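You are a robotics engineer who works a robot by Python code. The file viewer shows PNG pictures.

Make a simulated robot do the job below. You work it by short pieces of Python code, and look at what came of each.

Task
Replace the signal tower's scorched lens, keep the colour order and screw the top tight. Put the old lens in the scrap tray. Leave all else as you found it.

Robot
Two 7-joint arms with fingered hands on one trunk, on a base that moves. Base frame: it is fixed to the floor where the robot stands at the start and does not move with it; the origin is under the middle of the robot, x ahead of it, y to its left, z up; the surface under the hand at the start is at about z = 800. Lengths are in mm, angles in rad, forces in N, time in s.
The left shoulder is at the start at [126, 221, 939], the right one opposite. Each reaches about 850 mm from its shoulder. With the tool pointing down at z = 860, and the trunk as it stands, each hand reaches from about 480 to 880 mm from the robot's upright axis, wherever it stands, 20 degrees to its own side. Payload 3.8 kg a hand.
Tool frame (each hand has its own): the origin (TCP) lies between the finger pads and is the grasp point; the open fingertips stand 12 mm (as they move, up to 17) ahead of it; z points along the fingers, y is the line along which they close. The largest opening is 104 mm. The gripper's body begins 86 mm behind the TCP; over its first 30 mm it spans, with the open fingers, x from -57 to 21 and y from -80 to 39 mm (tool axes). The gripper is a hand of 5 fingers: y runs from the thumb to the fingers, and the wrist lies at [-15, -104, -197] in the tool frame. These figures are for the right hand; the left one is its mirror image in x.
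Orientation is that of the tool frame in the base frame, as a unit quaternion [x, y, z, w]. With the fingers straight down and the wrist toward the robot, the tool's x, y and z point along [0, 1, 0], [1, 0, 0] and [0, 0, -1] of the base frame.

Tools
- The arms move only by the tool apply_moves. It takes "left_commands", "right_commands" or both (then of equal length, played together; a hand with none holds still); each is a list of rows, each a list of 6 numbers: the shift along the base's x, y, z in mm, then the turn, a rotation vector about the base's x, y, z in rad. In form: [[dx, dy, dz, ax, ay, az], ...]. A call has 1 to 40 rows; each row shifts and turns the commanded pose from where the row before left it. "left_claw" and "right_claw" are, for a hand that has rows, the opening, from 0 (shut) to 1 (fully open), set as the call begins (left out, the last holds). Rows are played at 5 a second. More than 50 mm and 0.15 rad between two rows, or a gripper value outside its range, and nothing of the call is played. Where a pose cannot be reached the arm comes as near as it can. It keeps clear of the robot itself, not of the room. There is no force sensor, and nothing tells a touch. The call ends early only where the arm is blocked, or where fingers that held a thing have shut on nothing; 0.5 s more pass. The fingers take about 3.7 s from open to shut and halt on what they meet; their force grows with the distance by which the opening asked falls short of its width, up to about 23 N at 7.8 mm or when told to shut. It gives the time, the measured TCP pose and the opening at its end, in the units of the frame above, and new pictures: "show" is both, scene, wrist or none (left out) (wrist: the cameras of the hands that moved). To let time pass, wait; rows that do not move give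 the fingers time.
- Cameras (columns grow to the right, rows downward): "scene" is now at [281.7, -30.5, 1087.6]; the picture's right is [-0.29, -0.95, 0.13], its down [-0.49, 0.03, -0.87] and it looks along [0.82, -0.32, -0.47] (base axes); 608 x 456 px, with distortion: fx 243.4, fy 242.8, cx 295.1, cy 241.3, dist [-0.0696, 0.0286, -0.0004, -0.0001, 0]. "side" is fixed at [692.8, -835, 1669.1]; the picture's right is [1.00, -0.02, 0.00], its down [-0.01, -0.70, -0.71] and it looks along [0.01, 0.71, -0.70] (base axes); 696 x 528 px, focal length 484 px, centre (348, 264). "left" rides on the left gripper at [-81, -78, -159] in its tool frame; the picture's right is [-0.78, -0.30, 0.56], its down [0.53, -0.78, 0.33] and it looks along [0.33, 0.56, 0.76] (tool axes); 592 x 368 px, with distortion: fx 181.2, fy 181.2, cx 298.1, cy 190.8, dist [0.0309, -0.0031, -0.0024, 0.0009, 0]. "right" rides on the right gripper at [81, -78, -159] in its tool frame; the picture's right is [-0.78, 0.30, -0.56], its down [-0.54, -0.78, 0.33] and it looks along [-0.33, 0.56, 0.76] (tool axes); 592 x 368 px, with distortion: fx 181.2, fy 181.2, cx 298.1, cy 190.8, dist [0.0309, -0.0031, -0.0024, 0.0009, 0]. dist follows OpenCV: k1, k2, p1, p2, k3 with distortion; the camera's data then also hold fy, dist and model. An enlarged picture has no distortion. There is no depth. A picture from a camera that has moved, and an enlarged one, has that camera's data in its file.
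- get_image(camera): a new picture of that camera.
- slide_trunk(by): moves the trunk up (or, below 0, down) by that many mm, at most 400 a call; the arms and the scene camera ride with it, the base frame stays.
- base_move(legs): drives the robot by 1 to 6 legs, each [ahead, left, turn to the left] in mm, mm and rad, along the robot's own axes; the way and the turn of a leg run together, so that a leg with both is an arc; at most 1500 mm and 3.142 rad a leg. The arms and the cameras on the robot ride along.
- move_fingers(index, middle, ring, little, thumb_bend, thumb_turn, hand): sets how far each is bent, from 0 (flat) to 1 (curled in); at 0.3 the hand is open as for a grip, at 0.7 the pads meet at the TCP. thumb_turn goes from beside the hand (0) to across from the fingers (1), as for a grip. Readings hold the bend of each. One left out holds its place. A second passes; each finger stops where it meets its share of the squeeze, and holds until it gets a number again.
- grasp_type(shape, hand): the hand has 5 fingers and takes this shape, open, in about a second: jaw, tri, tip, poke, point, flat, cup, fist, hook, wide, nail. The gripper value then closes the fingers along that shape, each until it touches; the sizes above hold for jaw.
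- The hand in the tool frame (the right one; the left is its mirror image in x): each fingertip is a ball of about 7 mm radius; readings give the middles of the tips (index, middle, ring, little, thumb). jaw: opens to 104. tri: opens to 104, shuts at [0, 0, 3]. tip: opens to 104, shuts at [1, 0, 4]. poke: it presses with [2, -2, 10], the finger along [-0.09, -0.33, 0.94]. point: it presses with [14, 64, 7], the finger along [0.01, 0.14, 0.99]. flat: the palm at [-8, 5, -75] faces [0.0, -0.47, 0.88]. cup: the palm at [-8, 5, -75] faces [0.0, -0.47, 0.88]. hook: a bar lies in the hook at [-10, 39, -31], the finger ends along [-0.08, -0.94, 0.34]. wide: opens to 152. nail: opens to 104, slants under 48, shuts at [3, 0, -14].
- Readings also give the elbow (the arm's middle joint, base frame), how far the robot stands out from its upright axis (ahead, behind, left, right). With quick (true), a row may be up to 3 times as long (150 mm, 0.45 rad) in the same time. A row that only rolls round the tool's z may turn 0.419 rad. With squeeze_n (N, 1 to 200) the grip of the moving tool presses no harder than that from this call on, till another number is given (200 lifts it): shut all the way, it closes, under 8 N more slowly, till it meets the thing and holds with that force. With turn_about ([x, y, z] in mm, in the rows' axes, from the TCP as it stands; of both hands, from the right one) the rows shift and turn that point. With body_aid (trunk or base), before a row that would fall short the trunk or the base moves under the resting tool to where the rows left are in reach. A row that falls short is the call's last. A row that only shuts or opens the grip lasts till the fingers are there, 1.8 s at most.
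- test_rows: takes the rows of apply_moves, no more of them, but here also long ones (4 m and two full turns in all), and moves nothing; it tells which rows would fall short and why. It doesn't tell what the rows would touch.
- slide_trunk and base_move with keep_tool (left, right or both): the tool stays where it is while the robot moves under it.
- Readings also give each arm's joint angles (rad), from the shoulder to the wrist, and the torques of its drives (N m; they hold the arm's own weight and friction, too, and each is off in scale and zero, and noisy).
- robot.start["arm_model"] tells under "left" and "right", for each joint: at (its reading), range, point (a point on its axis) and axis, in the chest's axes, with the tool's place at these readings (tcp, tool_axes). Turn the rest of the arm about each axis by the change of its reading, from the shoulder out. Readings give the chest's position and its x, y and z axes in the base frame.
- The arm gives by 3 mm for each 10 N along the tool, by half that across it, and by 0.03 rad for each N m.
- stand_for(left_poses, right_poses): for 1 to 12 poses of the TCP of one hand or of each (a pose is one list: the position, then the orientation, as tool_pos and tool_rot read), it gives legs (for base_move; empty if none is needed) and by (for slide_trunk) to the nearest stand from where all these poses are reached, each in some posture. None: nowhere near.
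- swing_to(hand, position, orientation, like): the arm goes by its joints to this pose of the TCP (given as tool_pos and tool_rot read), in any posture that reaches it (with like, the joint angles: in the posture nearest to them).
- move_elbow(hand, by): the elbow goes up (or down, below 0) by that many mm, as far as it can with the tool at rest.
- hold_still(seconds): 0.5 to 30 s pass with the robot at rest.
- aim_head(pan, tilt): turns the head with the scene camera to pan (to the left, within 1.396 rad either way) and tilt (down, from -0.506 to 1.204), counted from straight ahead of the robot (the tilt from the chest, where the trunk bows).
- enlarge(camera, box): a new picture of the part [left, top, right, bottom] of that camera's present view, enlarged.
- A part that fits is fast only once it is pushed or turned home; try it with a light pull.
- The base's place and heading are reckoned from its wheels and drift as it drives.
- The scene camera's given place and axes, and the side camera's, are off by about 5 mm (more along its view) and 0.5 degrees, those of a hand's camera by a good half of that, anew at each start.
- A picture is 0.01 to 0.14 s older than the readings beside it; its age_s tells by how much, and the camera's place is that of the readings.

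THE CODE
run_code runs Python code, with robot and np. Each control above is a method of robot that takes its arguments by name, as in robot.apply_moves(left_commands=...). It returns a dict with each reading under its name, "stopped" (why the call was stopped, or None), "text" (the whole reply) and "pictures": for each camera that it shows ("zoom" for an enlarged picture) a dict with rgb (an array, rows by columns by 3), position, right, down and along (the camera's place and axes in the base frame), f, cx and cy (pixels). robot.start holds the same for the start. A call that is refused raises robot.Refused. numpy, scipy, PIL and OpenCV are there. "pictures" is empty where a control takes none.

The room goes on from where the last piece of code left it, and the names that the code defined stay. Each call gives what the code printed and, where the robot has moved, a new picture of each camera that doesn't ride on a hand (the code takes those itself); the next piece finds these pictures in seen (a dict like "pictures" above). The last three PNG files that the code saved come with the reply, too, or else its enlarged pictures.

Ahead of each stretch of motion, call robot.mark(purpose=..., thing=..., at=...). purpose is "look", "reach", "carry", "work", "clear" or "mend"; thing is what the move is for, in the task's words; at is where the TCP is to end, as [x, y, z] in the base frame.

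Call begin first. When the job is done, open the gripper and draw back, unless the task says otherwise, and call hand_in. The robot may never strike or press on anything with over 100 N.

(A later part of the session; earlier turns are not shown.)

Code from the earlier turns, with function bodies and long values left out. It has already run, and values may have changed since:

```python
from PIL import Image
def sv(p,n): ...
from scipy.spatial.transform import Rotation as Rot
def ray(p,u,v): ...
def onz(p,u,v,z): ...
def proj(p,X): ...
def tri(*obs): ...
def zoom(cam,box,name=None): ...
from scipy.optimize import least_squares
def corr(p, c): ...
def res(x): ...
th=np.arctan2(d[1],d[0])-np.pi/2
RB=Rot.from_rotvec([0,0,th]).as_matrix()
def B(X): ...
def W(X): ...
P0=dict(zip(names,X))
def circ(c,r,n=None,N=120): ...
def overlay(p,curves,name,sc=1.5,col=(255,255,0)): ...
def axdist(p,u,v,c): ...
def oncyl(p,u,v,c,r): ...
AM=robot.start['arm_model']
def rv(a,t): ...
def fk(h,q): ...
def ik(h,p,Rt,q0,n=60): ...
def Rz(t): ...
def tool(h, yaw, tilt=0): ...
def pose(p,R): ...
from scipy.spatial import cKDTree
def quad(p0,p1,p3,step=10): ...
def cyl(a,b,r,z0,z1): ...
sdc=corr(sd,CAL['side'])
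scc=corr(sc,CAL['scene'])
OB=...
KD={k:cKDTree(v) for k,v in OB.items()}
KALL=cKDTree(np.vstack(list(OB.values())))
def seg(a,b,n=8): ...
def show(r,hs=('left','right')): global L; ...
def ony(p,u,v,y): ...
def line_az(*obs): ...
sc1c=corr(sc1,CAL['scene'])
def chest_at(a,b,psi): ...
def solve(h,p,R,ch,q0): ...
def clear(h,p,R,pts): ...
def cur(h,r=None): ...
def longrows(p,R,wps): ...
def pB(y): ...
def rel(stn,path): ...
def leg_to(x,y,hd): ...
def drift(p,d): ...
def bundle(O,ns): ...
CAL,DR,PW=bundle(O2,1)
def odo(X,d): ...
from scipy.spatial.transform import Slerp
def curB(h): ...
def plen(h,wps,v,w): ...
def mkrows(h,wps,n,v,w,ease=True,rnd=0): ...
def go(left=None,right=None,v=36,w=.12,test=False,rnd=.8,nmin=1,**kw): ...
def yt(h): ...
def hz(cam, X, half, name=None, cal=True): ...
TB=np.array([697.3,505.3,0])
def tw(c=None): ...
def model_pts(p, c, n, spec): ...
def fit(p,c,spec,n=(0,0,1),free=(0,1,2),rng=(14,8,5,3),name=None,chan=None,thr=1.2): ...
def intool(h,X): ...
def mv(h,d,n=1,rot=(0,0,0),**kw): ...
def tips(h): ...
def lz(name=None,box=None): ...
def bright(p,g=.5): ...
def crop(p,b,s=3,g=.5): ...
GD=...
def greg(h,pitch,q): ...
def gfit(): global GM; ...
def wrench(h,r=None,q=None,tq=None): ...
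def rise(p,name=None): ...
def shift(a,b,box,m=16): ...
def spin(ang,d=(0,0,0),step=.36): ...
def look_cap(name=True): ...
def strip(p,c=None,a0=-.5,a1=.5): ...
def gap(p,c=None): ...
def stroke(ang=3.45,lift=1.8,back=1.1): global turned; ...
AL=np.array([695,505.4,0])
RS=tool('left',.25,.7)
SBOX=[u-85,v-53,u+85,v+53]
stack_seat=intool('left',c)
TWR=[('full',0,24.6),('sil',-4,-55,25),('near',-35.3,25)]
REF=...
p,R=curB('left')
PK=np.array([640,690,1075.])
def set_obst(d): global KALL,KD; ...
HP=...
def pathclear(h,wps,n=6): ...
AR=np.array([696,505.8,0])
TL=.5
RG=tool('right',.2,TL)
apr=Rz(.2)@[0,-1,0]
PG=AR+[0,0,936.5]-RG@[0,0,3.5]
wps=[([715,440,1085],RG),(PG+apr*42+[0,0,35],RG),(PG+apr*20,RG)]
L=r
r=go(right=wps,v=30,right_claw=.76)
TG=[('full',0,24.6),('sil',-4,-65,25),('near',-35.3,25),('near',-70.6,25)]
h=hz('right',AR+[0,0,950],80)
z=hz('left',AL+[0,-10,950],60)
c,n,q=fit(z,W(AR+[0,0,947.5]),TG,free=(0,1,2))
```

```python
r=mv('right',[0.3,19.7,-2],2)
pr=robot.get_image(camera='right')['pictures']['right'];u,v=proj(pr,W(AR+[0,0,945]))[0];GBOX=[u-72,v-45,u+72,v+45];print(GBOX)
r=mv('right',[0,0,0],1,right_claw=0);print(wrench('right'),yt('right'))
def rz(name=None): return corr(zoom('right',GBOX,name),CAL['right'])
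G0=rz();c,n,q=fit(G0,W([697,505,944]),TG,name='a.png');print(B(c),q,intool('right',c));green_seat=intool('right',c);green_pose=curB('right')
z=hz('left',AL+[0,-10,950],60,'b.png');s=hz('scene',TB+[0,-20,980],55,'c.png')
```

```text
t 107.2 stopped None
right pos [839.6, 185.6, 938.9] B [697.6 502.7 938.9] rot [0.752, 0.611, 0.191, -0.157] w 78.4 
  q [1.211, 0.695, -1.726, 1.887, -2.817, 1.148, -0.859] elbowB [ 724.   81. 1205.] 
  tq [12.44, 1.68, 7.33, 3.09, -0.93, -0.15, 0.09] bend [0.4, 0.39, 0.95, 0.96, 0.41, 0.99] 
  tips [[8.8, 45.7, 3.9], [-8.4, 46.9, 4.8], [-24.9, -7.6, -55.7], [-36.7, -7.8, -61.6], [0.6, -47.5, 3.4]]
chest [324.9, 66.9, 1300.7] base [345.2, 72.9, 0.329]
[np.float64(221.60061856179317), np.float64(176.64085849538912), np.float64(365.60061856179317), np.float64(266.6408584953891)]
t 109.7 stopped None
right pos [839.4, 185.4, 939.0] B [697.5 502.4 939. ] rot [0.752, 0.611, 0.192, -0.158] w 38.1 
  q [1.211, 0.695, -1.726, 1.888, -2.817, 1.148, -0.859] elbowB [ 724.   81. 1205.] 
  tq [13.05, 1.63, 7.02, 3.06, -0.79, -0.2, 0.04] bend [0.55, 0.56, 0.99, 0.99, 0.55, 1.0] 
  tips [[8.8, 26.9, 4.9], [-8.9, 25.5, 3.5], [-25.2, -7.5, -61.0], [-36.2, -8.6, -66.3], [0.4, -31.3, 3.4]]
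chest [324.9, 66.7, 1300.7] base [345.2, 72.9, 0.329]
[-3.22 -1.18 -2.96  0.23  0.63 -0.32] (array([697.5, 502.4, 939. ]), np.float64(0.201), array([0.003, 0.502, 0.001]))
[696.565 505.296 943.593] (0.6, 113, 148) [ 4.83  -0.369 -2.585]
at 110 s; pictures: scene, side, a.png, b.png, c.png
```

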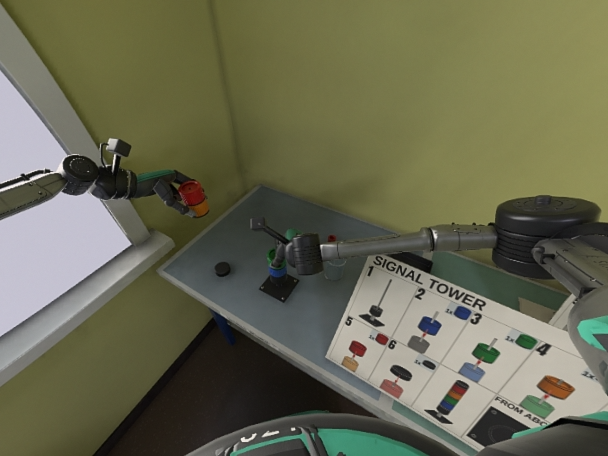

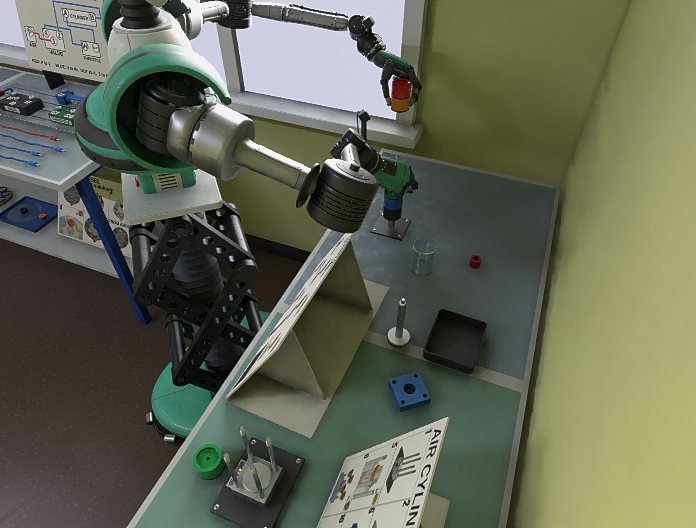

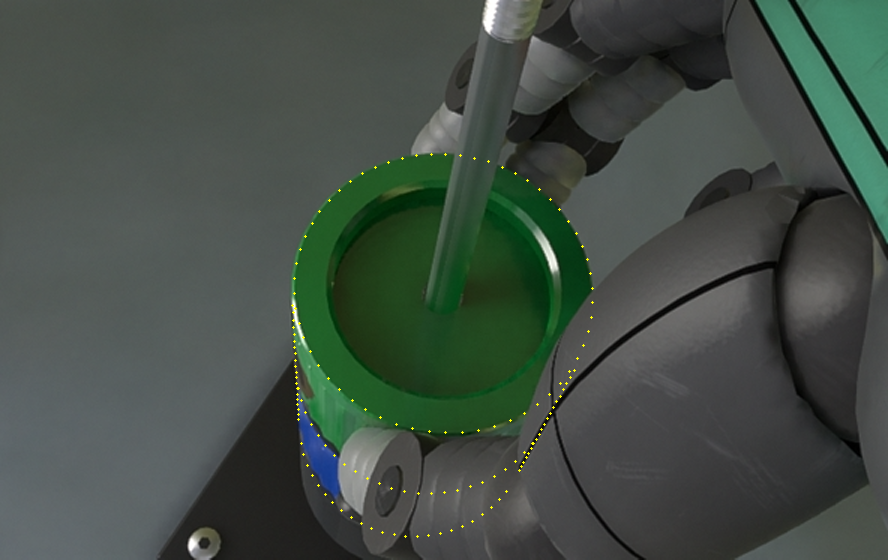

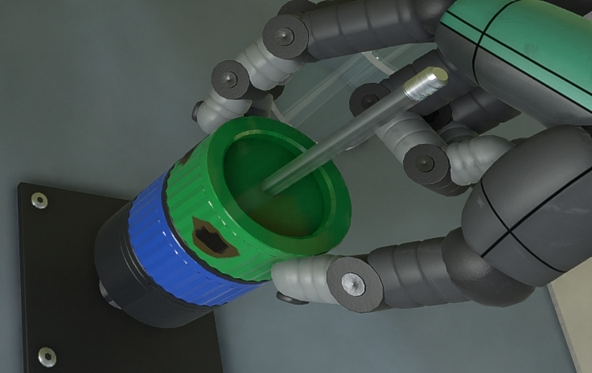

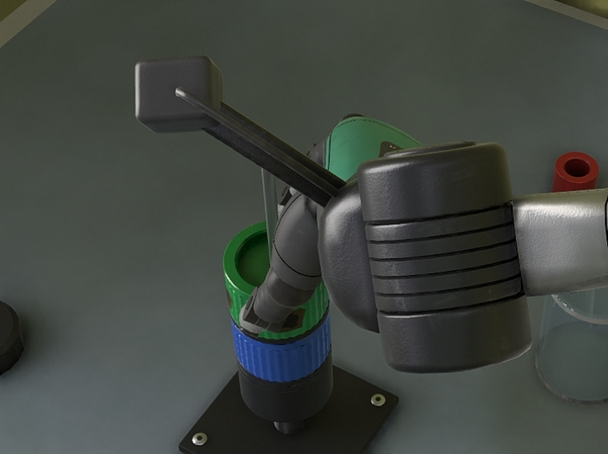

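```python
robot.mark(purpose='carry',thing="scorched green lens, to the scrap tray",at=list(W([951,181,835])))
r=mv('right',[0,0,114],10);print(wrench('right'))
REFR=dict(pose=curB('right'),L=L,right=rz(),rightlow=hz('right',AR+[0,0,900],50),scene=hz('scene',TB+[0,0,1000],55),left=hz('left',TB+[0,0,1000],80))
c,n,q=fit(REFR['right'],cur('right')[0]+cur('right')[1]@green_seat,[('full',0,24.6),('sil',-4,-30,25)]);print(q,intool('right',c))
Image.fromarray(np.vstack([REFR['right']['rgb'],REFR['rightlow']['rgb']])).save('a.png');sv(REFR['left'],'b.png')
p,R=curB('right')
for y in (.1,.35,.6):
    Rt=tool('right',y,TL);print('yaw',y)
    wps=[(p+[0,0,36],R),([860,440,1100],Rt),([948,250,1060],Rt),([951,181,950],Rt),([951,181,835],Rt)]
    pathclear('right',wps);go(right=wps,test=True)
```

```text
t 112.2 stopped None
right pos [841.1, 186.3, 1050.4] B [ 698.7  503.9 1050.4] rot [0.752, 0.611, 0.19, -0.158] w 36.7 
  q [1.382, 0.764, -1.599, 2.049, -2.566, 1.295, -0.99] elbowB [ 739.   73. 1253.] 
  tq [14.0, 1.13, 8.67, 0.99, -1.42, -0.32, 0.1] bend [0.56, 0.56, 1.0, 1.0, 0.55, 1.0] 
  tips [[9.0, 24.4, 4.2], [-9.1, 25.1, 3.7], [-24.2, -3.9, -64.9], [-36.6, -6.0, -71.0], [-0.1, -31.8, 3.0]]
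chest [324.8, 66.6, 1300.7] base [345.3, 72.8, 0.329]
[-0.02  1.56 -0.46 -0.02  0.39 -0.21]
(0.44, 66, 76) [ 4.191 -0.562 -3.879]
yaw 0.1
[ 699.  504. 1086.] True (119, 'board', 31) [ 1.4  0.8 -1.6  2.1 -2.5  1.3 -1. ] [ 741.   72. 1265.]
[ 860  440 1100] True (130, 'board', 15) [ 1.5  1.  -1.5  1.9 -2.3  1.1 -1.3] [ 737.   -5. 1280.]
[ 948  250 1060] True (130, 'board', 5) [ 1.4  1.5 -1.6  1.9 -2.1  0.7 -1.7] [ 675. -136. 1292.]
[951 181 950] True (60, 'piston', 2) [ 1.2  1.6 -1.7  1.7 -2.3  0.3 -1.6] [ 666. -145. 1284.]
[951 181 835] True (32, 'board', 25) [ 0.6  1.3 -1.3  1.4 -2.9  0.2 -1.1] [ 682. -109. 1220.]
21 every row is in reach
right fingertips at the last pose, as now bent (base frame): [[972.0, -209.0, 837.0], [967.0, -224.0, 829.0], [925.0, -261.0, 881.0], [919.0, -273.0, 881.0], [915.0, -200.0, 834.0]]
yaw 0.35
[ 699.  504. 1086.] True (119, 'board', 31) [ 1.4  0.8 -1.6  2.1 -2.5  1.3 -1. ] [ 741.   72. 1265.]
[ 860  440 1100] True (130, 'board', 15) [ 1.5  1.1 -1.5  1.8 -2.1  0.9 -1.7] [ 734.  -20. 1283.]
[ 948  250 1060] True (131, 'board', 5) [ 1.4  1.5 -1.6  1.7 -1.7  0.6 -2.3] [ 677. -133. 1291.]
[951 181 950] True (59, 'piston', 2) [ 1.2  1.5 -1.7  1.6 -1.3  0.3 -2.8] [ 672. -139. 1282.]
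[951 181 835] False (-5, 'board', 23) [ 0.   1.1 -0.3  1.3 -1.6  0.4 -3. ] [ 639. -113. 1148.]
21 right hand would fall short: row 21 (row 21: joint 7 at its end (1 is at the shoulder); short by 6.0 mm and 0.0 rad; another posture of the arm reaches the last pose; with body_aid the robot looks for a place from which the rows are in reach)
right fingertips at the last pose, as now bent (base frame): [[971.0, -203.0, 837.0], [970.0, -219.0, 829.0], [938.0, -264.0, 881.0], [935.0, -277.0, 881.0], [914.0, -208.0, 834.0]]
yaw 0.6
[ 699.  504. 1086.] True (119, 'board', 31) [ 1.4  0.8 -1.6  2.1 -2.5  1.3 -1. ] [ 741.   72. 1265.]
[ 860  440 1100] True (130, 'board', 15) [ 1.5  1.1 -1.5  1.7 -1.8  0.7 -2.1] [ 734.  -21. 1285.]
[ 948  250 1060] True (133, 'board', 2) [ 1.4  1.5 -1.5  1.6 -1.2  0.7 -2.9] [ 687. -120. 1287.]
[951 181 950] False (63, 'board', 31) [-0.2  1.4 -0.1  1.5 -1.3  0.5 -3. ] [ 656. -148. 1242.]
[951 181 835] False (33, 'board', 24) [-0.1  1.3 -0.4  1.3 -1.5  0.4 -3. ] [ 649. -140. 1204.]
21 right hand would fall short: row 16, 17, 18, 19, 20, 21 (row 16: joint 7 at its end (1 is at the shoulder); short by 34.0 mm and 0.017 rad; another posture of the arm reaches the last pose; with body_aid the robot looks for a place from which the rows are in reach)
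right fingertips at the last pose, as now bent (base frame): [[968.0, -197.0, 837.0], [971.0, -212.0, 829.0], [951.0, -264.0, 881.0], [952.0, -278.0, 881.0], [914.0, -216.0, 834.0]]
at 112 s; pictures: scene, side, a.png, b.png
```

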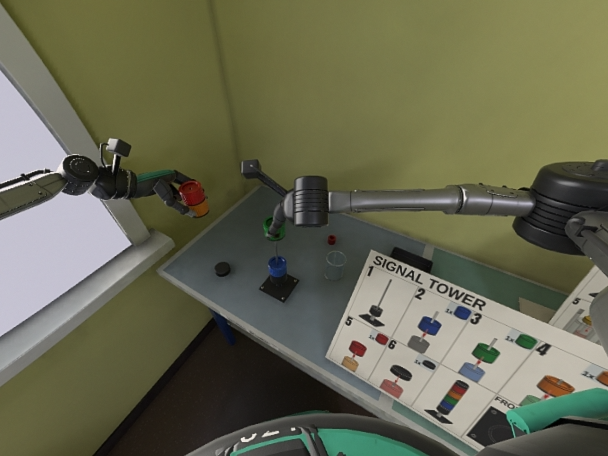

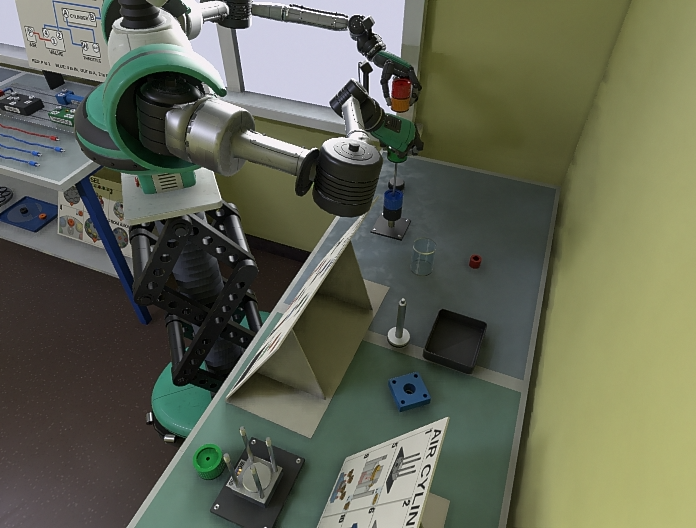

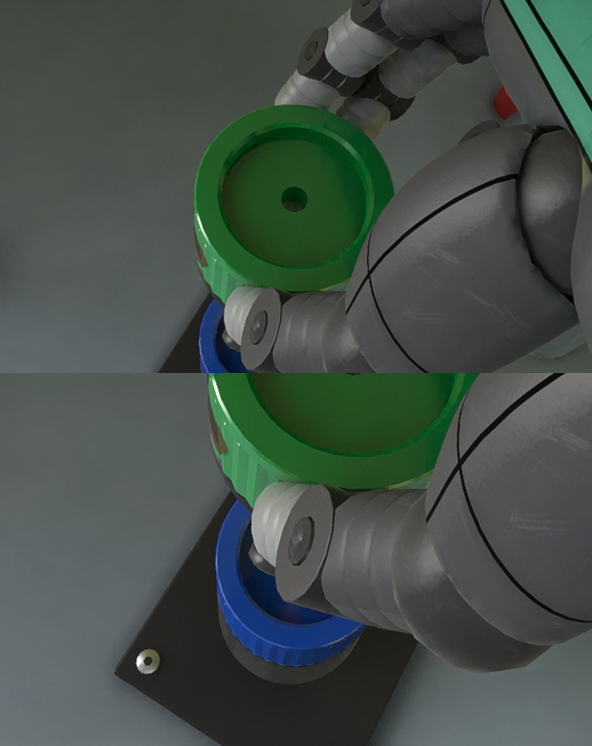

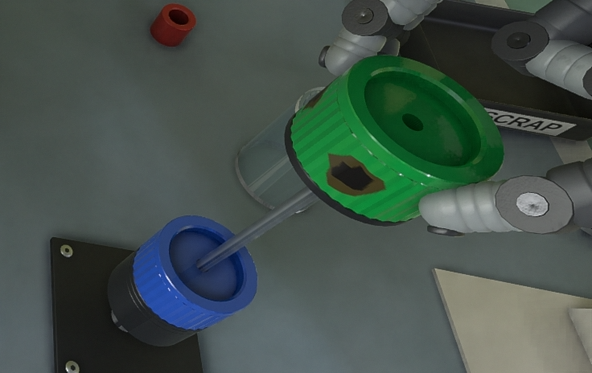

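```python
def armclear(h):
    p,R=curB(h);ch=(B(L['chest position']),RB.T@np.array(L['chest axes']).T);pts=fk(h,L[h+'_joint angles'])[2]@ch[1].T+ch[0];hp=HP.copy()
    if h=='left': hp[:,0]*=-1
    X=np.vstack([p+hp[:,:3]@R.T,seg(pts[3],pts[4],5),seg(pts[4],pts[5],10),pts[3]]);rad=np.r_[hp[:,3],[45]*5,[35]*10,70]
    return {k:(int((kd.query(X)[0]-rad).min()),int((kd.query(X)[0]-rad).argmin())) for k,kd in KD.items()}
p,R=curB('right');Rt=tool('right',.2,TL)
r=go(right=[(p+[0,0,42],R),([860,440,1100],Rt),([948,250,1050],Rt),([951,181,950],Rt),([951,181,905],Rt)],rnd=.6)
print(armclear('right'));pathclear('right',[([951,181,870],Rt),([951,181,835],Rt)])
z=hz('right',[951,181,830],100)
tr=[W(x) for x in ([897,245,830],[1005,245,830],[1005,118,830],[897,118,830])]
overlay(z,[seg(tr[i],tr[(i+1)%4],20) for i in range(4)]+[circ(W([951,183,803]),25)],'a.png')
zoom('side',[380,250,520,380],'b.png');print(robot.test_rows(right_commands=[[0,0,-12,0,0,0]]*6)['text'])
```

```text
t 116.5 stopped None
right pos [944.7, -212.7, 904.2] B [951.8 178.5 904.2] rot [0.754, 0.608, 0.195, -0.155] w 36.8 
  q [1.049, 1.478, -1.674, 1.585, -2.182, 0.155, -1.791] elbowB [ 677. -126. 1266.] 
  tq [7.89, 7.81, 7.77, 0.76, -0.21, -0.84, 0.09] bend [0.56, 0.56, 1.0, 1.0, 0.55, 1.0] 
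  tips [[7.9, 24.5, 3.6], [-9.1, 25.1, 3.7], [-24.2, -3.9, -64.9], [-36.6, -6.0, -71.0], [-0.7, -32.1, 3.2]]
chest [324.9, 66.5, 1300.5] base [345.2, 72.9, 0.329]
{'board': (83, 28), 'piston': (52, 5), 'glass': (193, 2), 'rods': (238, 23), 'board2': (157, 17)}
[951 181 870] True (52, 'piston', 5) [ 0.9  1.4 -1.6  1.5 -2.4  0.1 -1.6] [ 686. -115. 1250.]
[951 181 835] True (40, 'board', 24) [ 0.7  1.3 -1.4  1.4 -2.5  0.1 -1.5] [ 687. -104. 1224.]
every row is in reach
right fingertips at the last pose, as now bent (base frame): [[972.0, -208.0, 835.0], [969.0, -222.0, 826.0], [930.0, -262.0, 879.0], [925.0, -275.0, 879.0], [915.0, -203.0, 831.0]]
at 117 s; pictures: scene, side, a.png, b.png
```

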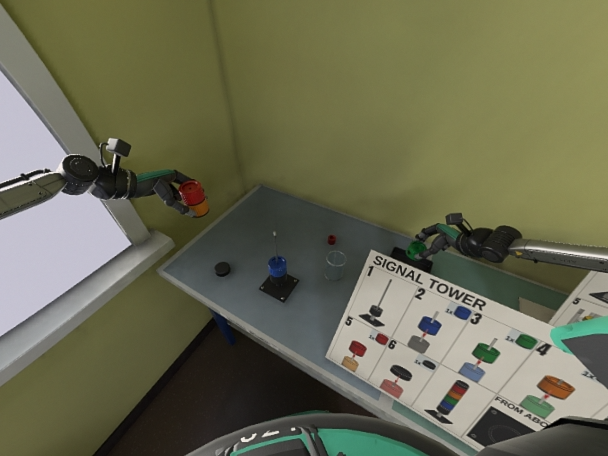

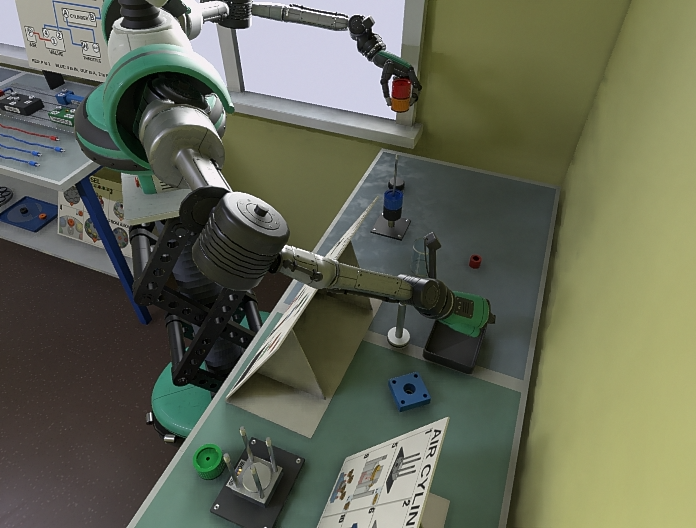

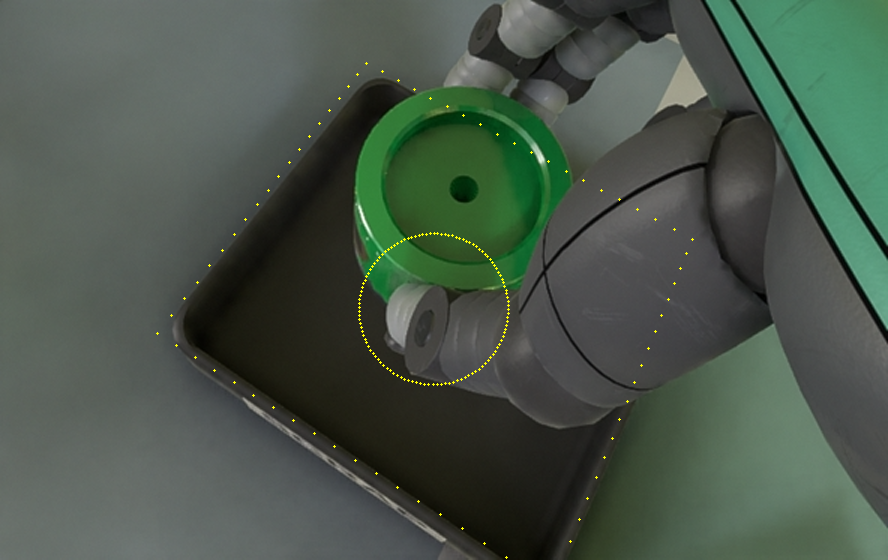

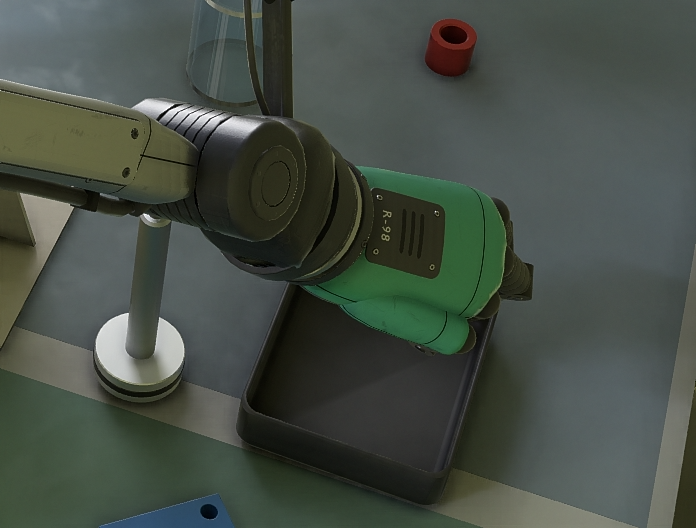

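```python
r=mv('right',[-2.5,3,-42],4);ac=armclear('right');print(ac,wrench('right'))
if ac['board'][0]>40:
    r=mv('right',[0,0,834.5-curB('right')[0][2]],5);print(armclear('right'),wrench('right'),yt('right'))
h=rz();c,n,q=fit(h,cur('right')[0]+cur('right')[1]@green_seat,[('full',0,24.6),('sil',-4,-30,25)]);print(q,intool('right',c),B(c))
z=hz('right',[951,181,830],110,'a.png');zoom('side',[380,270,520,400],'b.png');
```

```text
t 117.8 stopped None
right pos [943.4, -207.2, 864.0] B [948.4 183.  864. ] rot [0.754, 0.609, 0.193, -0.154] w 38.2 
  q [0.822, 1.389, -1.511, 1.487, -2.505, 0.105, -1.492] elbowB [ 684. -114. 1243.] 
  tq [8.01, 9.31, 7.2, 0.21, -0.19, -0.76, 0.1] bend [0.56, 0.56, 1.0, 1.0, 0.55, 1.0] 
  tips [[9.5, 24.9, 4.2], [-9.1, 25.1, 3.7], [-24.2, -3.9, -64.9], [-36.6, -6.0, -71.0], [-0.3, -31.5, 3.0]]
chest [324.9, 66.6, 1300.5] base [345.2, 72.9, 0.329]
{'board': (62, 27), 'piston': (48, 6), 'glass': (187, 2), 'rods': (217, 23), 'board2': (155, 17)} [-0.25 -2.04 -1.99 -0.18  0.17 -0.06]
t 119.1 stopped None
right pos [945.5, -206.8, 834.0] B [950.2 184.2 834. ] rot [0.754, 0.609, 0.194, -0.154] w 38.1 
  q [0.672, 1.314, -1.379, 1.396, -2.611, 0.077, -1.426] elbowB [ 683. -104. 1224.] 
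  tq [6.96, 10.21, 5.41, 1.16, -0.18, -0.38, 0.01] bend [0.56, 0.56, 1.0, 1.0, 0.55, 1.0] 
  tips [[9.5, 24.9, 4.2], [-9.1, 25.1, 3.7], [-24.2, -3.9, -64.9], [-36.6, -6.0, -71.0], [-0.3, -31.5, 3.0]]
chest [324.8, 66.7, 1300.5] base [345.2, 72.9, 0.329]
{'board': (47, 26), 'piston': (41, 2), 'glass': (187, 2), 'rods': (200, 23), 'board2': (150, 17)} [ 0.05 -5.99 -2.87 -0.16 -0.27  0.2 ] (array([950.2, 184.2, 834. ]), np.float64(0.194), array([-0.004,  0.5  , -0.001]))
(0.28, 64, 76) [ 4.964 -3.258 -8.12 ] [946.83  184.057 843.492]
at 119 s; pictures: scene, side, a.png, b.png
```

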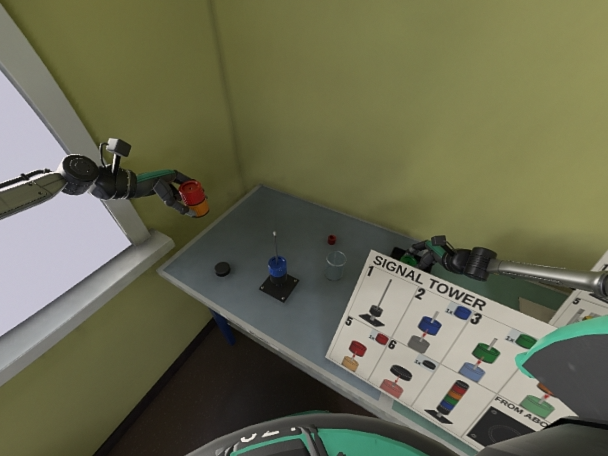

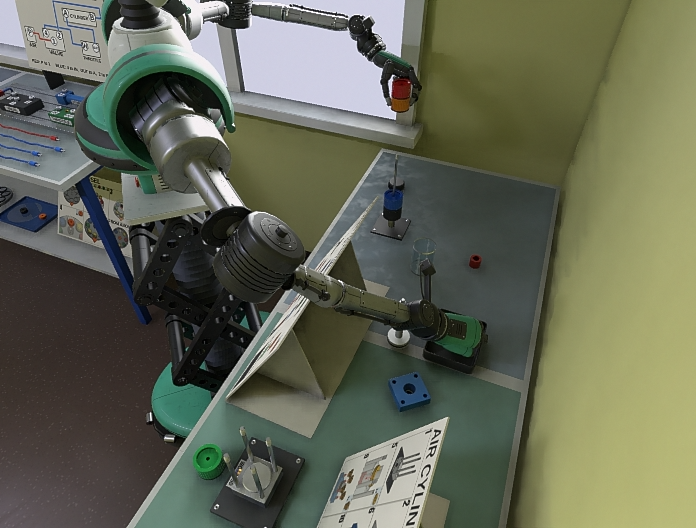

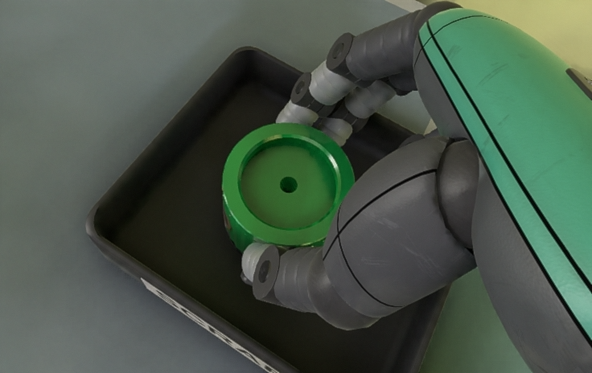

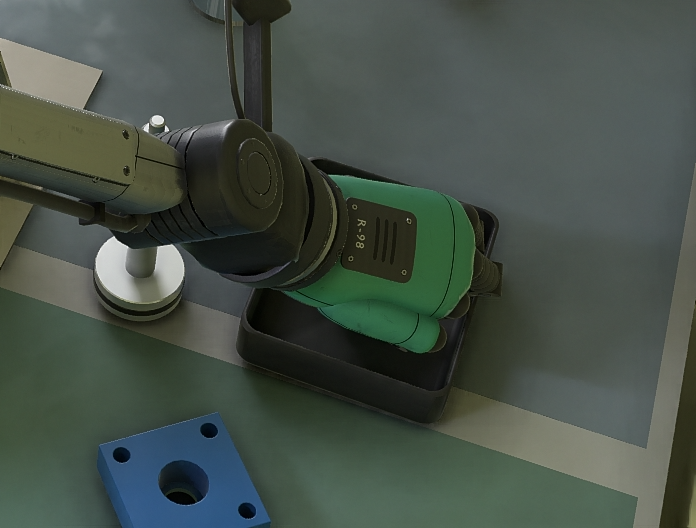

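```python
robot.mark(purpose='clear',thing="old lens in the scrap tray",at=list(W([900,120,1130])))
r=mv('right',[0,0,0],1,right_claw=.57)
p,R=curB('right');wps=[(p+[0,0,110],R),([935,165,1060],R),([890,100,1135],tool('right',0,TL))]
pathclear('right',wps)
r=go(right=wps)
GD.append(('right',.021,L['right_joint angles'],L['right_joint torques']));gfit()
zoom('side',[380,270,520,400],'a.png')
def scan(h,p,R,ch,q0,dq=np.arange(-1.2,1.21,.15)):
    # solutions along the elbow's circle, same wrist branch
    out=[];lim=np.array(AM[h]['range'])
    for d in dq:
        for q5 in (q0[4],):
            q=np.array(q0,float);q[0]+=d;q[2]-=d;q=np.clip(q,lim[:,0],lim[:,1])
            q,ok,pts=solve(h,p,R,ch,q)
            if ok: out.append((np.minimum(q-lim[:,0],lim[:,1]-q).min(),q,pts[3]))
    return sorted(out,key=lambda x:-x[0])
for SB in [(270,280,-.1),(220,250,0),(180,200,0),(200,220,-.2)]:
    ch=chest_at(*SB);print(SB)
    for n,p,y in [('spare',[615,-245,832],-.7),('spare',[615,-245,832],-1.1),('spare',[615,-245,832],-1.57),('spare',[615,-245,832],-2),('tower',[697,503,939],.2),('tower',[697,503,939],.6),('tower',[697,503,939],-.2)]:
        o=scan('right',p,tool('right',y,TL),ch,[1.2,1,-1.7,1.6,-2.5,.9,-1.])
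        print('  ',n,y,[(round(m,2),q.round(1),e.round(0)) for m,q,e in o[:1]])
```

```text
t 120.6 stopped None
right pos [943.4, -206.5, 834.5] B [948.1 183.7 834.5] rot [0.754, 0.609, 0.193, -0.154] w 59.7 
  q [0.667, 1.312, -1.374, 1.396, -2.615, 0.077, -1.424] elbowB [ 682. -107. 1220.] 
  tq [8.13, 11.13, 6.73, 0.59, -0.08, -0.57, 0.08] bend [0.47, 0.48, 0.96, 0.97, 0.47, 1.0] 
  tips [[9.3, 36.8, 4.0], [-8.8, 35.6, 4.5], [-24.6, -6.6, -57.8], [-36.9, -7.6, -62.9], [0.4, -38.4, 2.7]]
chest [324.8, 66.6, 1300.5] base [345.2, 72.9, 0.329]
[948. 184. 944.] True (46, 'board', 25) [ 1.1  1.6 -1.6  1.7 -2.1  0.3 -1.9] [ 669. -142. 1282.]
[ 935  165 1060] True (59, 'piston', 2) [ 1.2  1.8 -1.4  1.9 -1.7  0.5 -2.2] [ 626. -182. 1317.]
[ 890  100 1135] True (131, 'board', 2) [ 1.2  2.1 -1.3  2.2 -1.7  0.6 -2. ] [ 540. -222. 1351.]
t 123.4 stopped None
right pos [858.4, -262.4, 1135.2] B [ 892.2   98.7 1135.2] rot [0.809, 0.533, 0.209, -0.138] w 59.8 
  q [1.157, 2.131, -1.295, 2.168, -1.719, 0.6, -2.007] elbowB [ 543. -215. 1362.] 
  tq [1.65, 5.12, 8.02, -1.11, -0.19, -0.85, -0.02] bend [0.47, 0.47, 0.95, 0.96, 0.47, 1.0] 
  tips [[9.3, 36.8, 4.0], [-9.5, 36.5, 4.3], [-25.3, -7.1, -54.9], [-35.6, -7.7, -62.3], [0.4, -38.4, 2.7]]
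chest [325.0, 66.5, 1302.1] base [345.2, 72.9, 0.329]
(270, 280, -0.1)
   spare -0.7 [(np.float64(0.0), array([-0.4,  1.4, -0.3,  1.6, -2.9,  0.1, -1.3]), array([ 229., -223., 1224.]))]
   spare -1.1 [(np.float64(0.0), array([-0.5,  0.8,  0.2,  1.7, -2.9,  0.6, -1.7]), array([ 167., -143., 1109.]))]
   spare -1.57 []
   spare -2 [(np.float64(0.29), array([ 1.4,  1.1, -2.3,  1.7, -2.6,  1.3,  0.1]), array([ 377., -208., 1252.]))]
   tower 0.2 [(np.float64(0.33), array([ 1.3, -0.1, -1.9,  1.4, -2.5,  0.7, -1.3]), array([ 544.,   75., 1216.]))]
   tower 0.6 [(np.float64(0.39), array([ 1.1, -0. , -1.6,  1.2, -2. ,  0.6, -2.4]), array([ 526.,   67., 1169.]))]
   tower -0.2 [(np.float64(0.21), array([ 1.4, -0.2, -1.9,  1.4, -2.6,  1.1, -0.8]), array([ 542.,  113., 1226.]))]
(220, 250, 0)
   spare -0.7 [(np.float64(0.0), array([-0.5,  1.3, -0.1,  1.6, -2.9,  0.2, -1.3]), array([ 216., -251., 1213.]))]
   spare -1.1 []
   spare -1.57 [(np.float64(0.02), array([ 1.5,  1.2, -2.5,  1.8, -2.8,  1. ,  0. ]), array([ 350., -240., 1270.]))]
   spare -2 [(np.float64(0.33), array([ 1.3,  1.1, -2.1,  1.7, -2.5,  1.3,  0.1]), array([ 372., -224., 1240.]))]
   tower 0.2 [(np.float64(0.34), array([ 1.1, -0.1, -1.6,  1.2, -2.5,  0.7, -1.6]), array([ 497.,   78., 1175.]))]
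   tower 0.6 [(np.float64(0.31), array([ 1.2, -0.1, -1.6,  1. , -1.8,  0.6, -2.6]), array([ 498.,   86., 1182.]))]
   tower -0.2 [(np.float64(0.21), array([ 1.3, -0.2, -1.8,  1.2, -2.6,  1. , -1. ]), array([ 499.,  111., 1200.]))]
(180, 200, 0)
   spare -0.7 [(np.float64(0.0), array([-0.2,  1.2, -0.4,  1.6, -2.9,  0.3, -1.3]), array([ 200., -293., 1190.]))]
   spare -1.1 []
   spare -1.57 [(np.float64(0.14), array([ 1.5,  1.1, -2.4,  1.7, -2.7,  1.1,  0. ]), array([ 354., -266., 1261.]))]
   spare -2 [(np.float64(0.41), array([ 1.3,  1. , -2.1,  1.6, -2.5,  1.4,  0.1]), array([ 369., -246., 1226.]))]
   tower 0.2 [(np.float64(0.0), array([ 1.1, -0.4, -1.5,  0.6, -2.3,  0.6, -1.9]), array([ 428.,  119., 1188.]))]
   tower 0.6 []
   tower -0.2 []
(200, 220, -0.2)
   spare -0.7 [(np.float64(0.35), array([ 0.3,  1.1, -0.8,  1.5, -2.5,  0.3, -1.8]), array([ 179., -258., 1161.]))]
   spare -1.1 []
   spare -1.57 [(np.float64(0.16), array([ 1.5,  0.9, -2.3,  1.6, -2.7,  1.1, -0.1]), array([ 325., -245., 1252.]))]
   spare -2 [(np.float64(0.43), array([ 1.3,  0.7, -2.1,  1.5, -2.4,  1.3,  0. ]), array([ 351., -220., 1225.]))]
   tower 0.2 []
   tower 0.6 []
   tower -0.2 []
at 123 s; pictures: scene, side, a.png
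```

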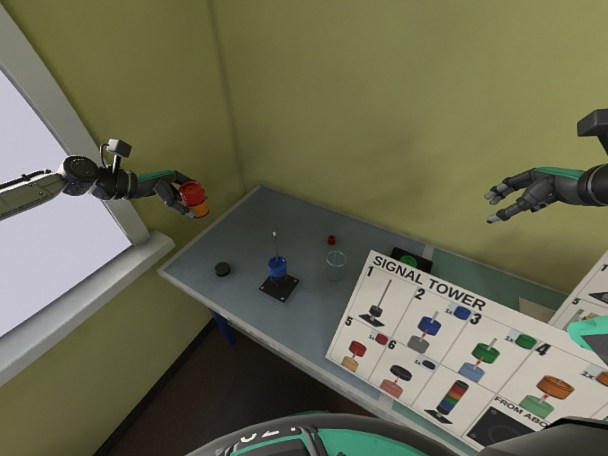

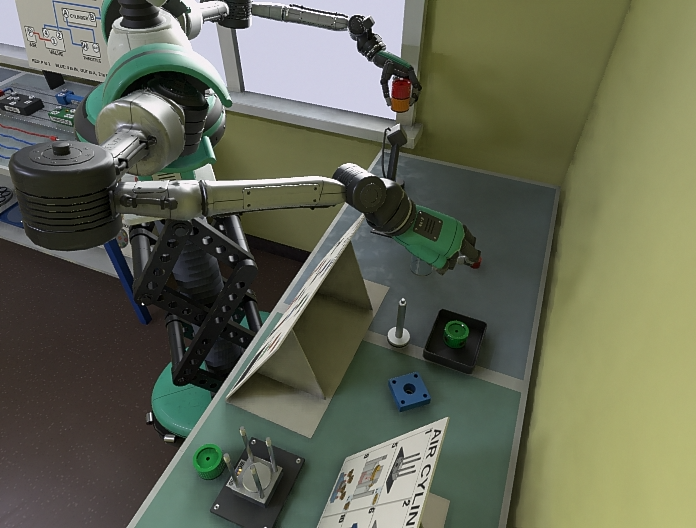

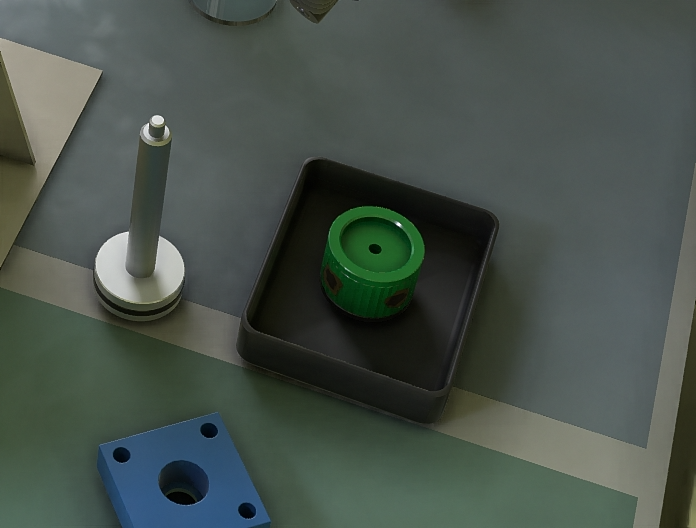

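```python
def emu(h,stn,path):
    x,y,hd=L['robot x, y, heading'];a,b,psi=stn;Rr=Rz(hd-psi)
    return robot.test_rows(**{h+'_commands':longrows(*cur(h),[(Rr@(np.array(p)-[a,b,0])+[x,y,0],Rr@R) for p,R in path])})['text'].split(h+' fingertips')[0][:200].strip()
for SB in [(250,265,0),(235,260,.05),(265,280,-.05)]:
  for y in (-1.75,-1.9,-2.05):
    T_=lambda y:tool('right',y,TL)
    path=[([605,-250,1060],T_(y+.2)),([605,-245,960],T_(y)),([615,-245,832],T_(y)),([605,-245,1000],T_(y)),([640,-200,1120],T_(-1.2)),([740,100,1135],T_(-.5)),([730,400,1120],T_(.1)),([697,503,1080],T_(.2)),([697,503,939],T_(.2))]
    print(SB,y,emu('right',SB,path))
  print('  left',emu('left',SB,[(PK,tool('left',.45,.7)),([694,506,1080],RS),([694,506,966],RS),([660,620,980],RS),([650,690,812],tool('left',.6)),([660,620,1060],tool('left',1.4)),([695,505,1035],tool('left',2)),([695,505,1035],tool('left',.2)),([695,505,1035],tool('left',-1.8))]))
bTR=P0['bBR']+P0['bTL']-P0['bBL'];print(proj(sdc,bTR),proj(scc,bTR),B(tri((scc,452,152),(sc1c,392,180))[0]),B(bTR))
```

```text
(250, 265, 0) -1.75 every row is in reach
(250, 265, 0) -1.9 every row is in reach
(250, 265, 0) -2.05 every row is in reach
  left every row is in reach
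(235, 260, 0.05) -1.75 every row is in reach
(235, 260, 0.05) -1.9 every row is in reach
(235, 260, 0.05) -2.05 every row is in reach
  left every row is in reach
(265, 280, -0.05) -1.75 every row is in reach
(265, 280, -0.05) -1.9 every row is in reach
(265, 280, -0.05) -2.05 every row is in reach
  left every row is in reach
[[277.202 347.796]] [[451.001 154.846]] [ 695.3   -125.578 1072.042] [ 708.001 -134.393 1066.025]
at 123 s; pictures: scene, side
```

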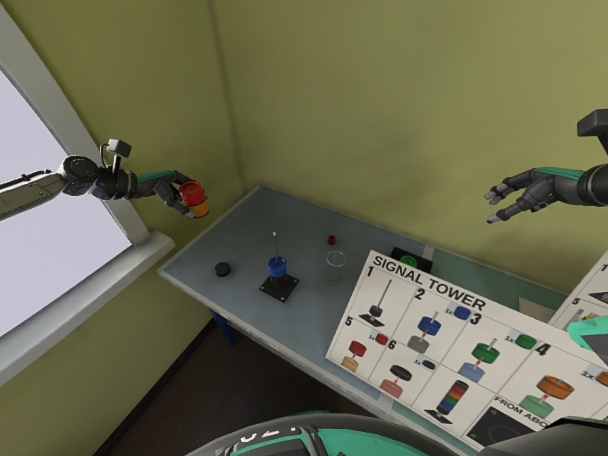

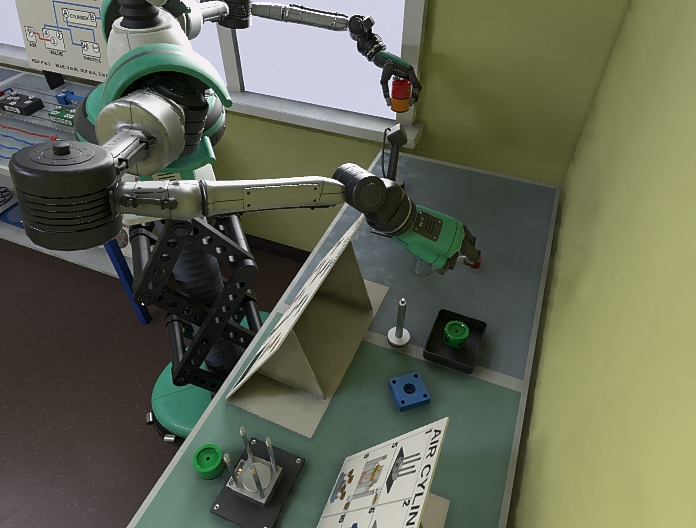

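```python
tg=W([245,262,0]);lg=leg_to(tg[0],tg[1],th+0.0);print(lg)
robot.mark(purpose='reach',thing="spare green lens",at=list(W([615,-245,832])))
r=robot.base_move(legs=[lg],keep_tool='left');show(r);print(yt('left'),yt('right'))
h=lz(box=SBOX);c,n,q=fit(h,cur('left')[0]+cur('left')[1]@stack_seat,TWR);print(q,intool('left',c))
pl=robot.get_image(camera='left')['pictures']['left'];pr=robot.get_image(camera='right')['pictures']['right']
Image.fromarray(np.vstack([pl['rgb'],pr['rgb']])).resize((888,1104)).save('a.png')
```

```text
[-19.702312536856283, 71.66901748719442, -0.7358589818369465]
t 129.8 stopped None
left pos [852.6, 395.0, 1074.2] B [ 626.7  700.2 1074.2] rot [0.641, 0.686, -0.234, 0.254] w 38.0 
  q [1.36, 1.977, -1.662, 2.054, 1.911, -0.374, 0.463] elbowB [ 156.  758. 1318.] 
  tq [3.71, 2.74, 8.26, 0.28, 0.15, 1.04, 0.02] bend [0.54, 0.55, 1.0, 1.0, 0.55, 1.0] 
  tips [[-9.1, 27.5, 4.1], [7.6, 27.7, 3.3], [25.9, -3.6, -64.9], [37.4, -6.9, -70.9], [-0.2, -29.0, 2.8]]
right pos [499.2, -444.3, 1133.6] B [ 634.3 -210.5 1133.6] rot [0.943, 0.22, 0.244, -0.058] w 59.8 
  q [1.159, 2.131, -1.292, 2.166, -1.714, 0.604, -2.012] elbowB [ 158. -222. 1360.] 
  tq [1.4, 5.72, 7.71, -0.81, -0.24, -0.91, 0.02] bend [0.47, 0.47, 0.95, 0.96, 0.47, 1.0] 
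  tips [[9.3, 36.8, 4.0], [-9.5, 36.5, 4.3], [-25.3, -7.1, -54.9], [-35.6, -7.7, -62.3], [0.4, -38.4, 2.7]]
chest [307.1, 153.7, 1300.6] base [326.5, 147.5, -0.375]
(array([ 626.7,  700.2, 1074.2]), np.float64(0.476), array([-0.004, -0.705,  0.002])) (array([ 634.3, -210.5, 1133.6]), np.float64(-0.705), array([0.002, 0.507, 0.001]))
(0.42, 97, 118) [-37.02    1.022 -38.024]
at 130 s; pictures: scene, side, a.png
```

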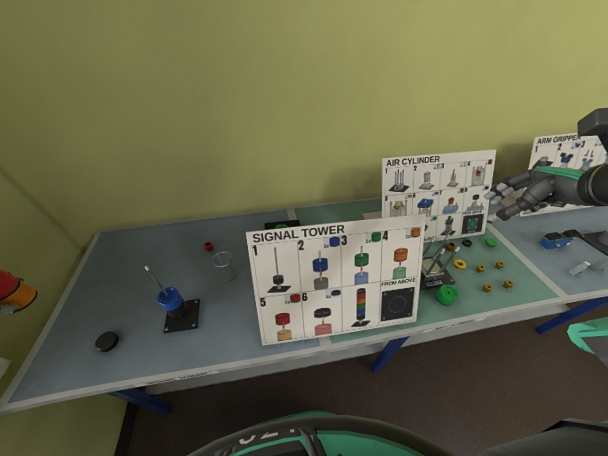

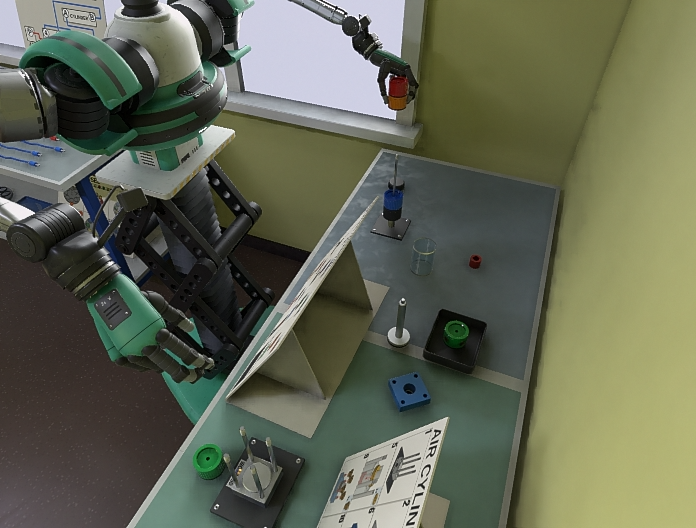

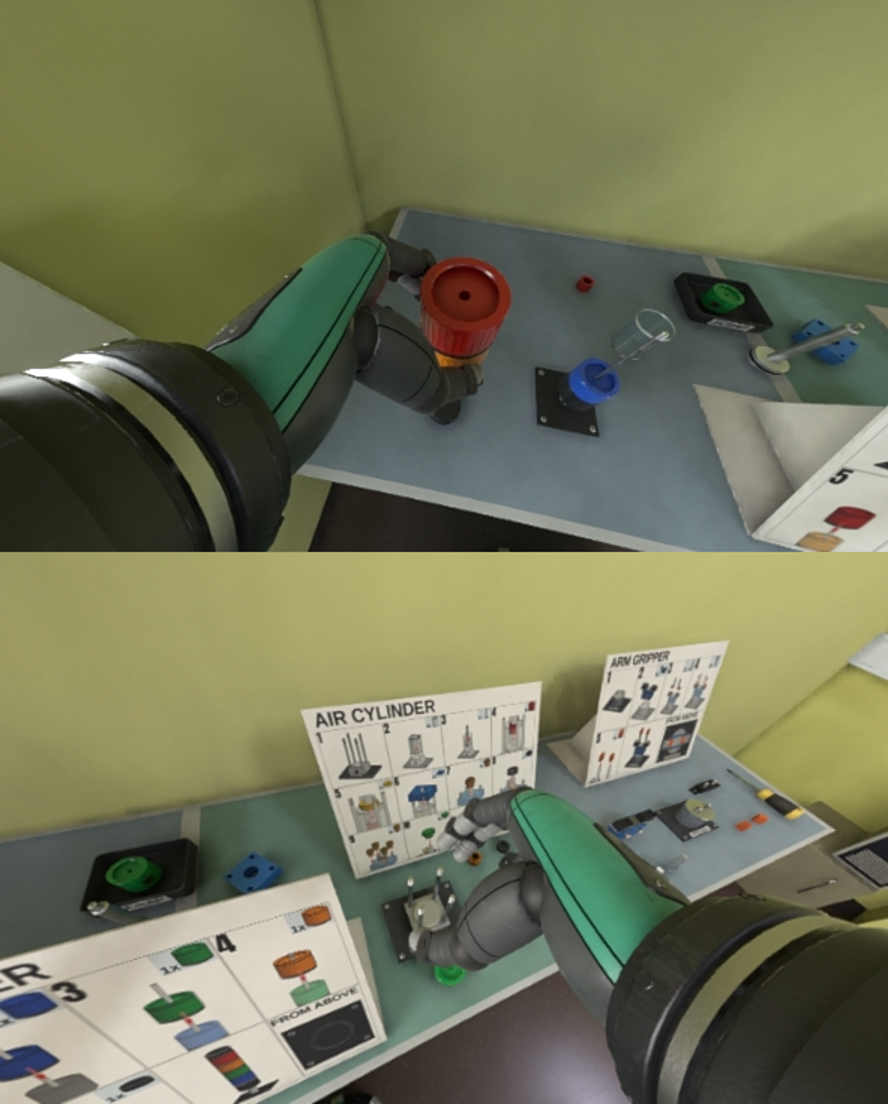

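```python
xA=zoom('scene',[125,255,230,340]);xB=zoom('scene',[395,255,497,332]);xC=zoom('left',[345,215,455,295])
sv(xA,'a.png');sv(xB,'b.png');sv(xC,'c.png')
for n in ('FL','FR','BL','BR'): print(n,proj(corr(xA,CAL['scene']),odo(PW[n],DR[0])),proj(corr(xC,CAL['left']),odo(PW[n],DR[0])))
for n in ('spare','bBR'): print(n,proj(corr(xB,CAL['scene']),odo(PW[n],DR[0])))
```

```text
FL [[250.27  382.174]] [[125.642 292.929]]
FR [[395.355 358.389]] [[274.309 323.188]]
BL [[275.071 255.732]] [[120.522 150.184]]
BR [[409.241 236.04 ]] [[254.717 177.412]]
spare [[316.309 210.483]]
bBR [[120.471 371.473]]
at 130 s; pictures: a.png, b.png, c.png
```

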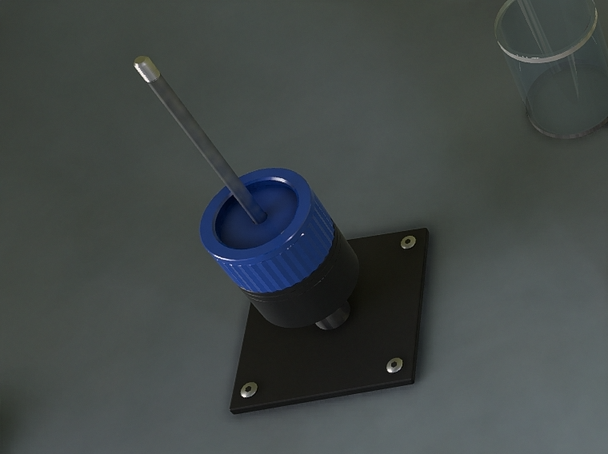

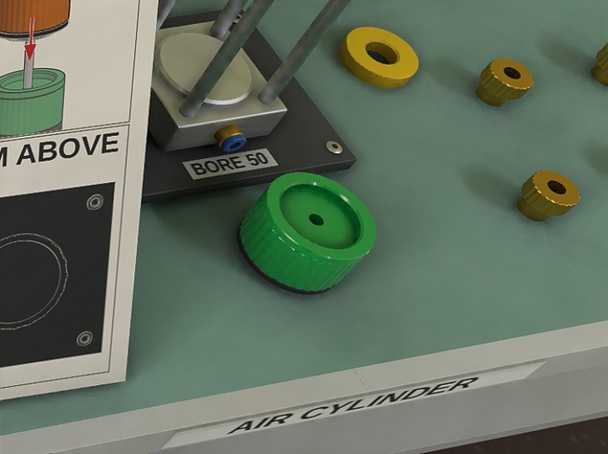

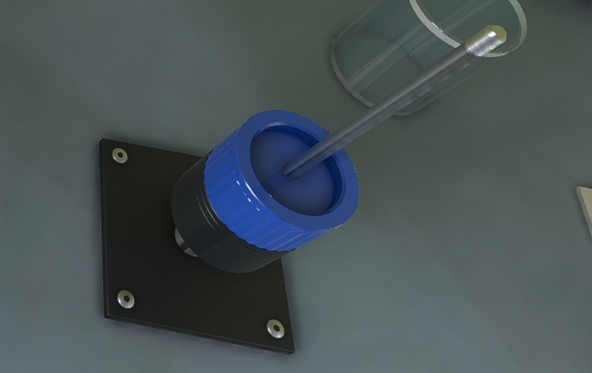

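```python
ob=[('FL','scene',xA,249,389.5),('FR','scene',xA,394.5,365.5),('BR','scene',xA,408.5,242),('FL','left',xC,126.5,299),('FR','left',xC,276,328.5),('BL','left',xC,120,155.5),('spare','scene',xB,321,215.5),('bBR','scene',xB,126,381)]
so=least_squares(lambda d:np.concatenate([proj(corr(p,CAL[c]),odo(PW[n],d))[0]-[u,v] for n,c,p,u,v in ob]),DR[0],loss='soft_l1');D2=so.x;print(D2,so.fun.round(1))
set_obst(D2)
TB2=B(odo((PW['FL']+PW['FR']+PW['BL']+PW['BR'])/4,D2));TB2[2]=0;SP=B(odo(PW['spare'],D2));print(TB2,SP)
YS=-1.85;RSp=tool('right',YS,TL);PSp=SP+[0,0,-14]-RSp@[0,0,3.5]
wps=[([605,-262,1060],tool('right',-1.6,TL)),(PSp+[-14,-6,125],RSp),(PSp+[-4,0,42],RSp)]
pathclear('right',wps+[(PSp,RSp)])
r=go(right=wps,right_claw=.76)
print(armclear('right'))
TS=[('full',0,24.6),('sil',-4,-30,25),('near',-35.3,24.6)]
h=hz('right',SP,75)
for fr in [(0,1),(0,1,2)]:
    c,n,q=fit(h,W(SP),TS,free=fr,name='a.png');print(B(c),q,intool('right',c))
zoom('side',[130,380,300,509],'b.png');s=hz('scene',SP+[0,0,20],55,'c.png')
```

```text
[-3.527 -2.387  0.   ] [ 0.  -1.2  0.1 -1.   0.2 -0.7 -0.6  1.1 -0.7  2.2  0.9  0.6  0.3  2.2 -1.5 -1.7]
[694.182 505.24    0.   ] [ 611.378 -245.256  838.632]
[ 605 -262 1060] True (111, 'board', 2) [ 1.2  2.  -1.5  2.3 -2.5  1.2 -0.7] [ 202. -241. 1336.]
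[ 596. -251.  953.] True (61, 'rods', 2) [ 1.1  1.7 -1.7  2.1 -2.7  1.4 -0.2] [ 276. -251. 1297.]
[ 606. -245.  870.] True (50, 'board', 18) [ 1.   1.5 -1.8  1.9 -2.7  1.3 -0.1] [ 325. -242. 1259.]
[ 610. -245.  828.] True (30, 'board', 18) [ 0.9  1.3 -1.8  1.8 -2.8  1.3 -0. ] [ 346. -233. 1237.]
t 133.4 stopped None
right pos [458.7, -464.2, 868.7] B [ 605.  -244.8  868.7] rot [0.914, -0.324, 0.23, 0.082] w 79.6 
  q [0.937, 1.457, -1.719, 1.922, -2.747, 1.311, -0.096] elbowB [ 322. -243. 1259.] 
  tq [6.52, 7.86, 5.94, 1.74, -0.58, 0.42, -0.01] bend [0.39, 0.4, 0.95, 0.96, 0.4, 0.99] 
  tips [[8.2, 47.3, 3.8], [-8.6, 46.6, 4.9], [-25.3, -7.1, -54.9], [-35.6, -7.7, -62.3], [-0.3, -48.3, 3.0]]
chest [306.8, 154.1, 1300.1] base [326.5, 147.5, -0.375]
{'board': (49, 18), 'piston': (349, 17), 'glass': (514, 17), 'rods': (53, 2), 'board2': (209, 2)}
[ 608.49  -246.959  838.632] (0.57, 80, 100) [-10.722   1.105  28.375]
[ 608.554 -249.525  833.47 ] (0.46, 83, 100) [-12.5     3.554  33.283]
at 133 s; pictures: scene, side, a.png, b.png, c.png
```

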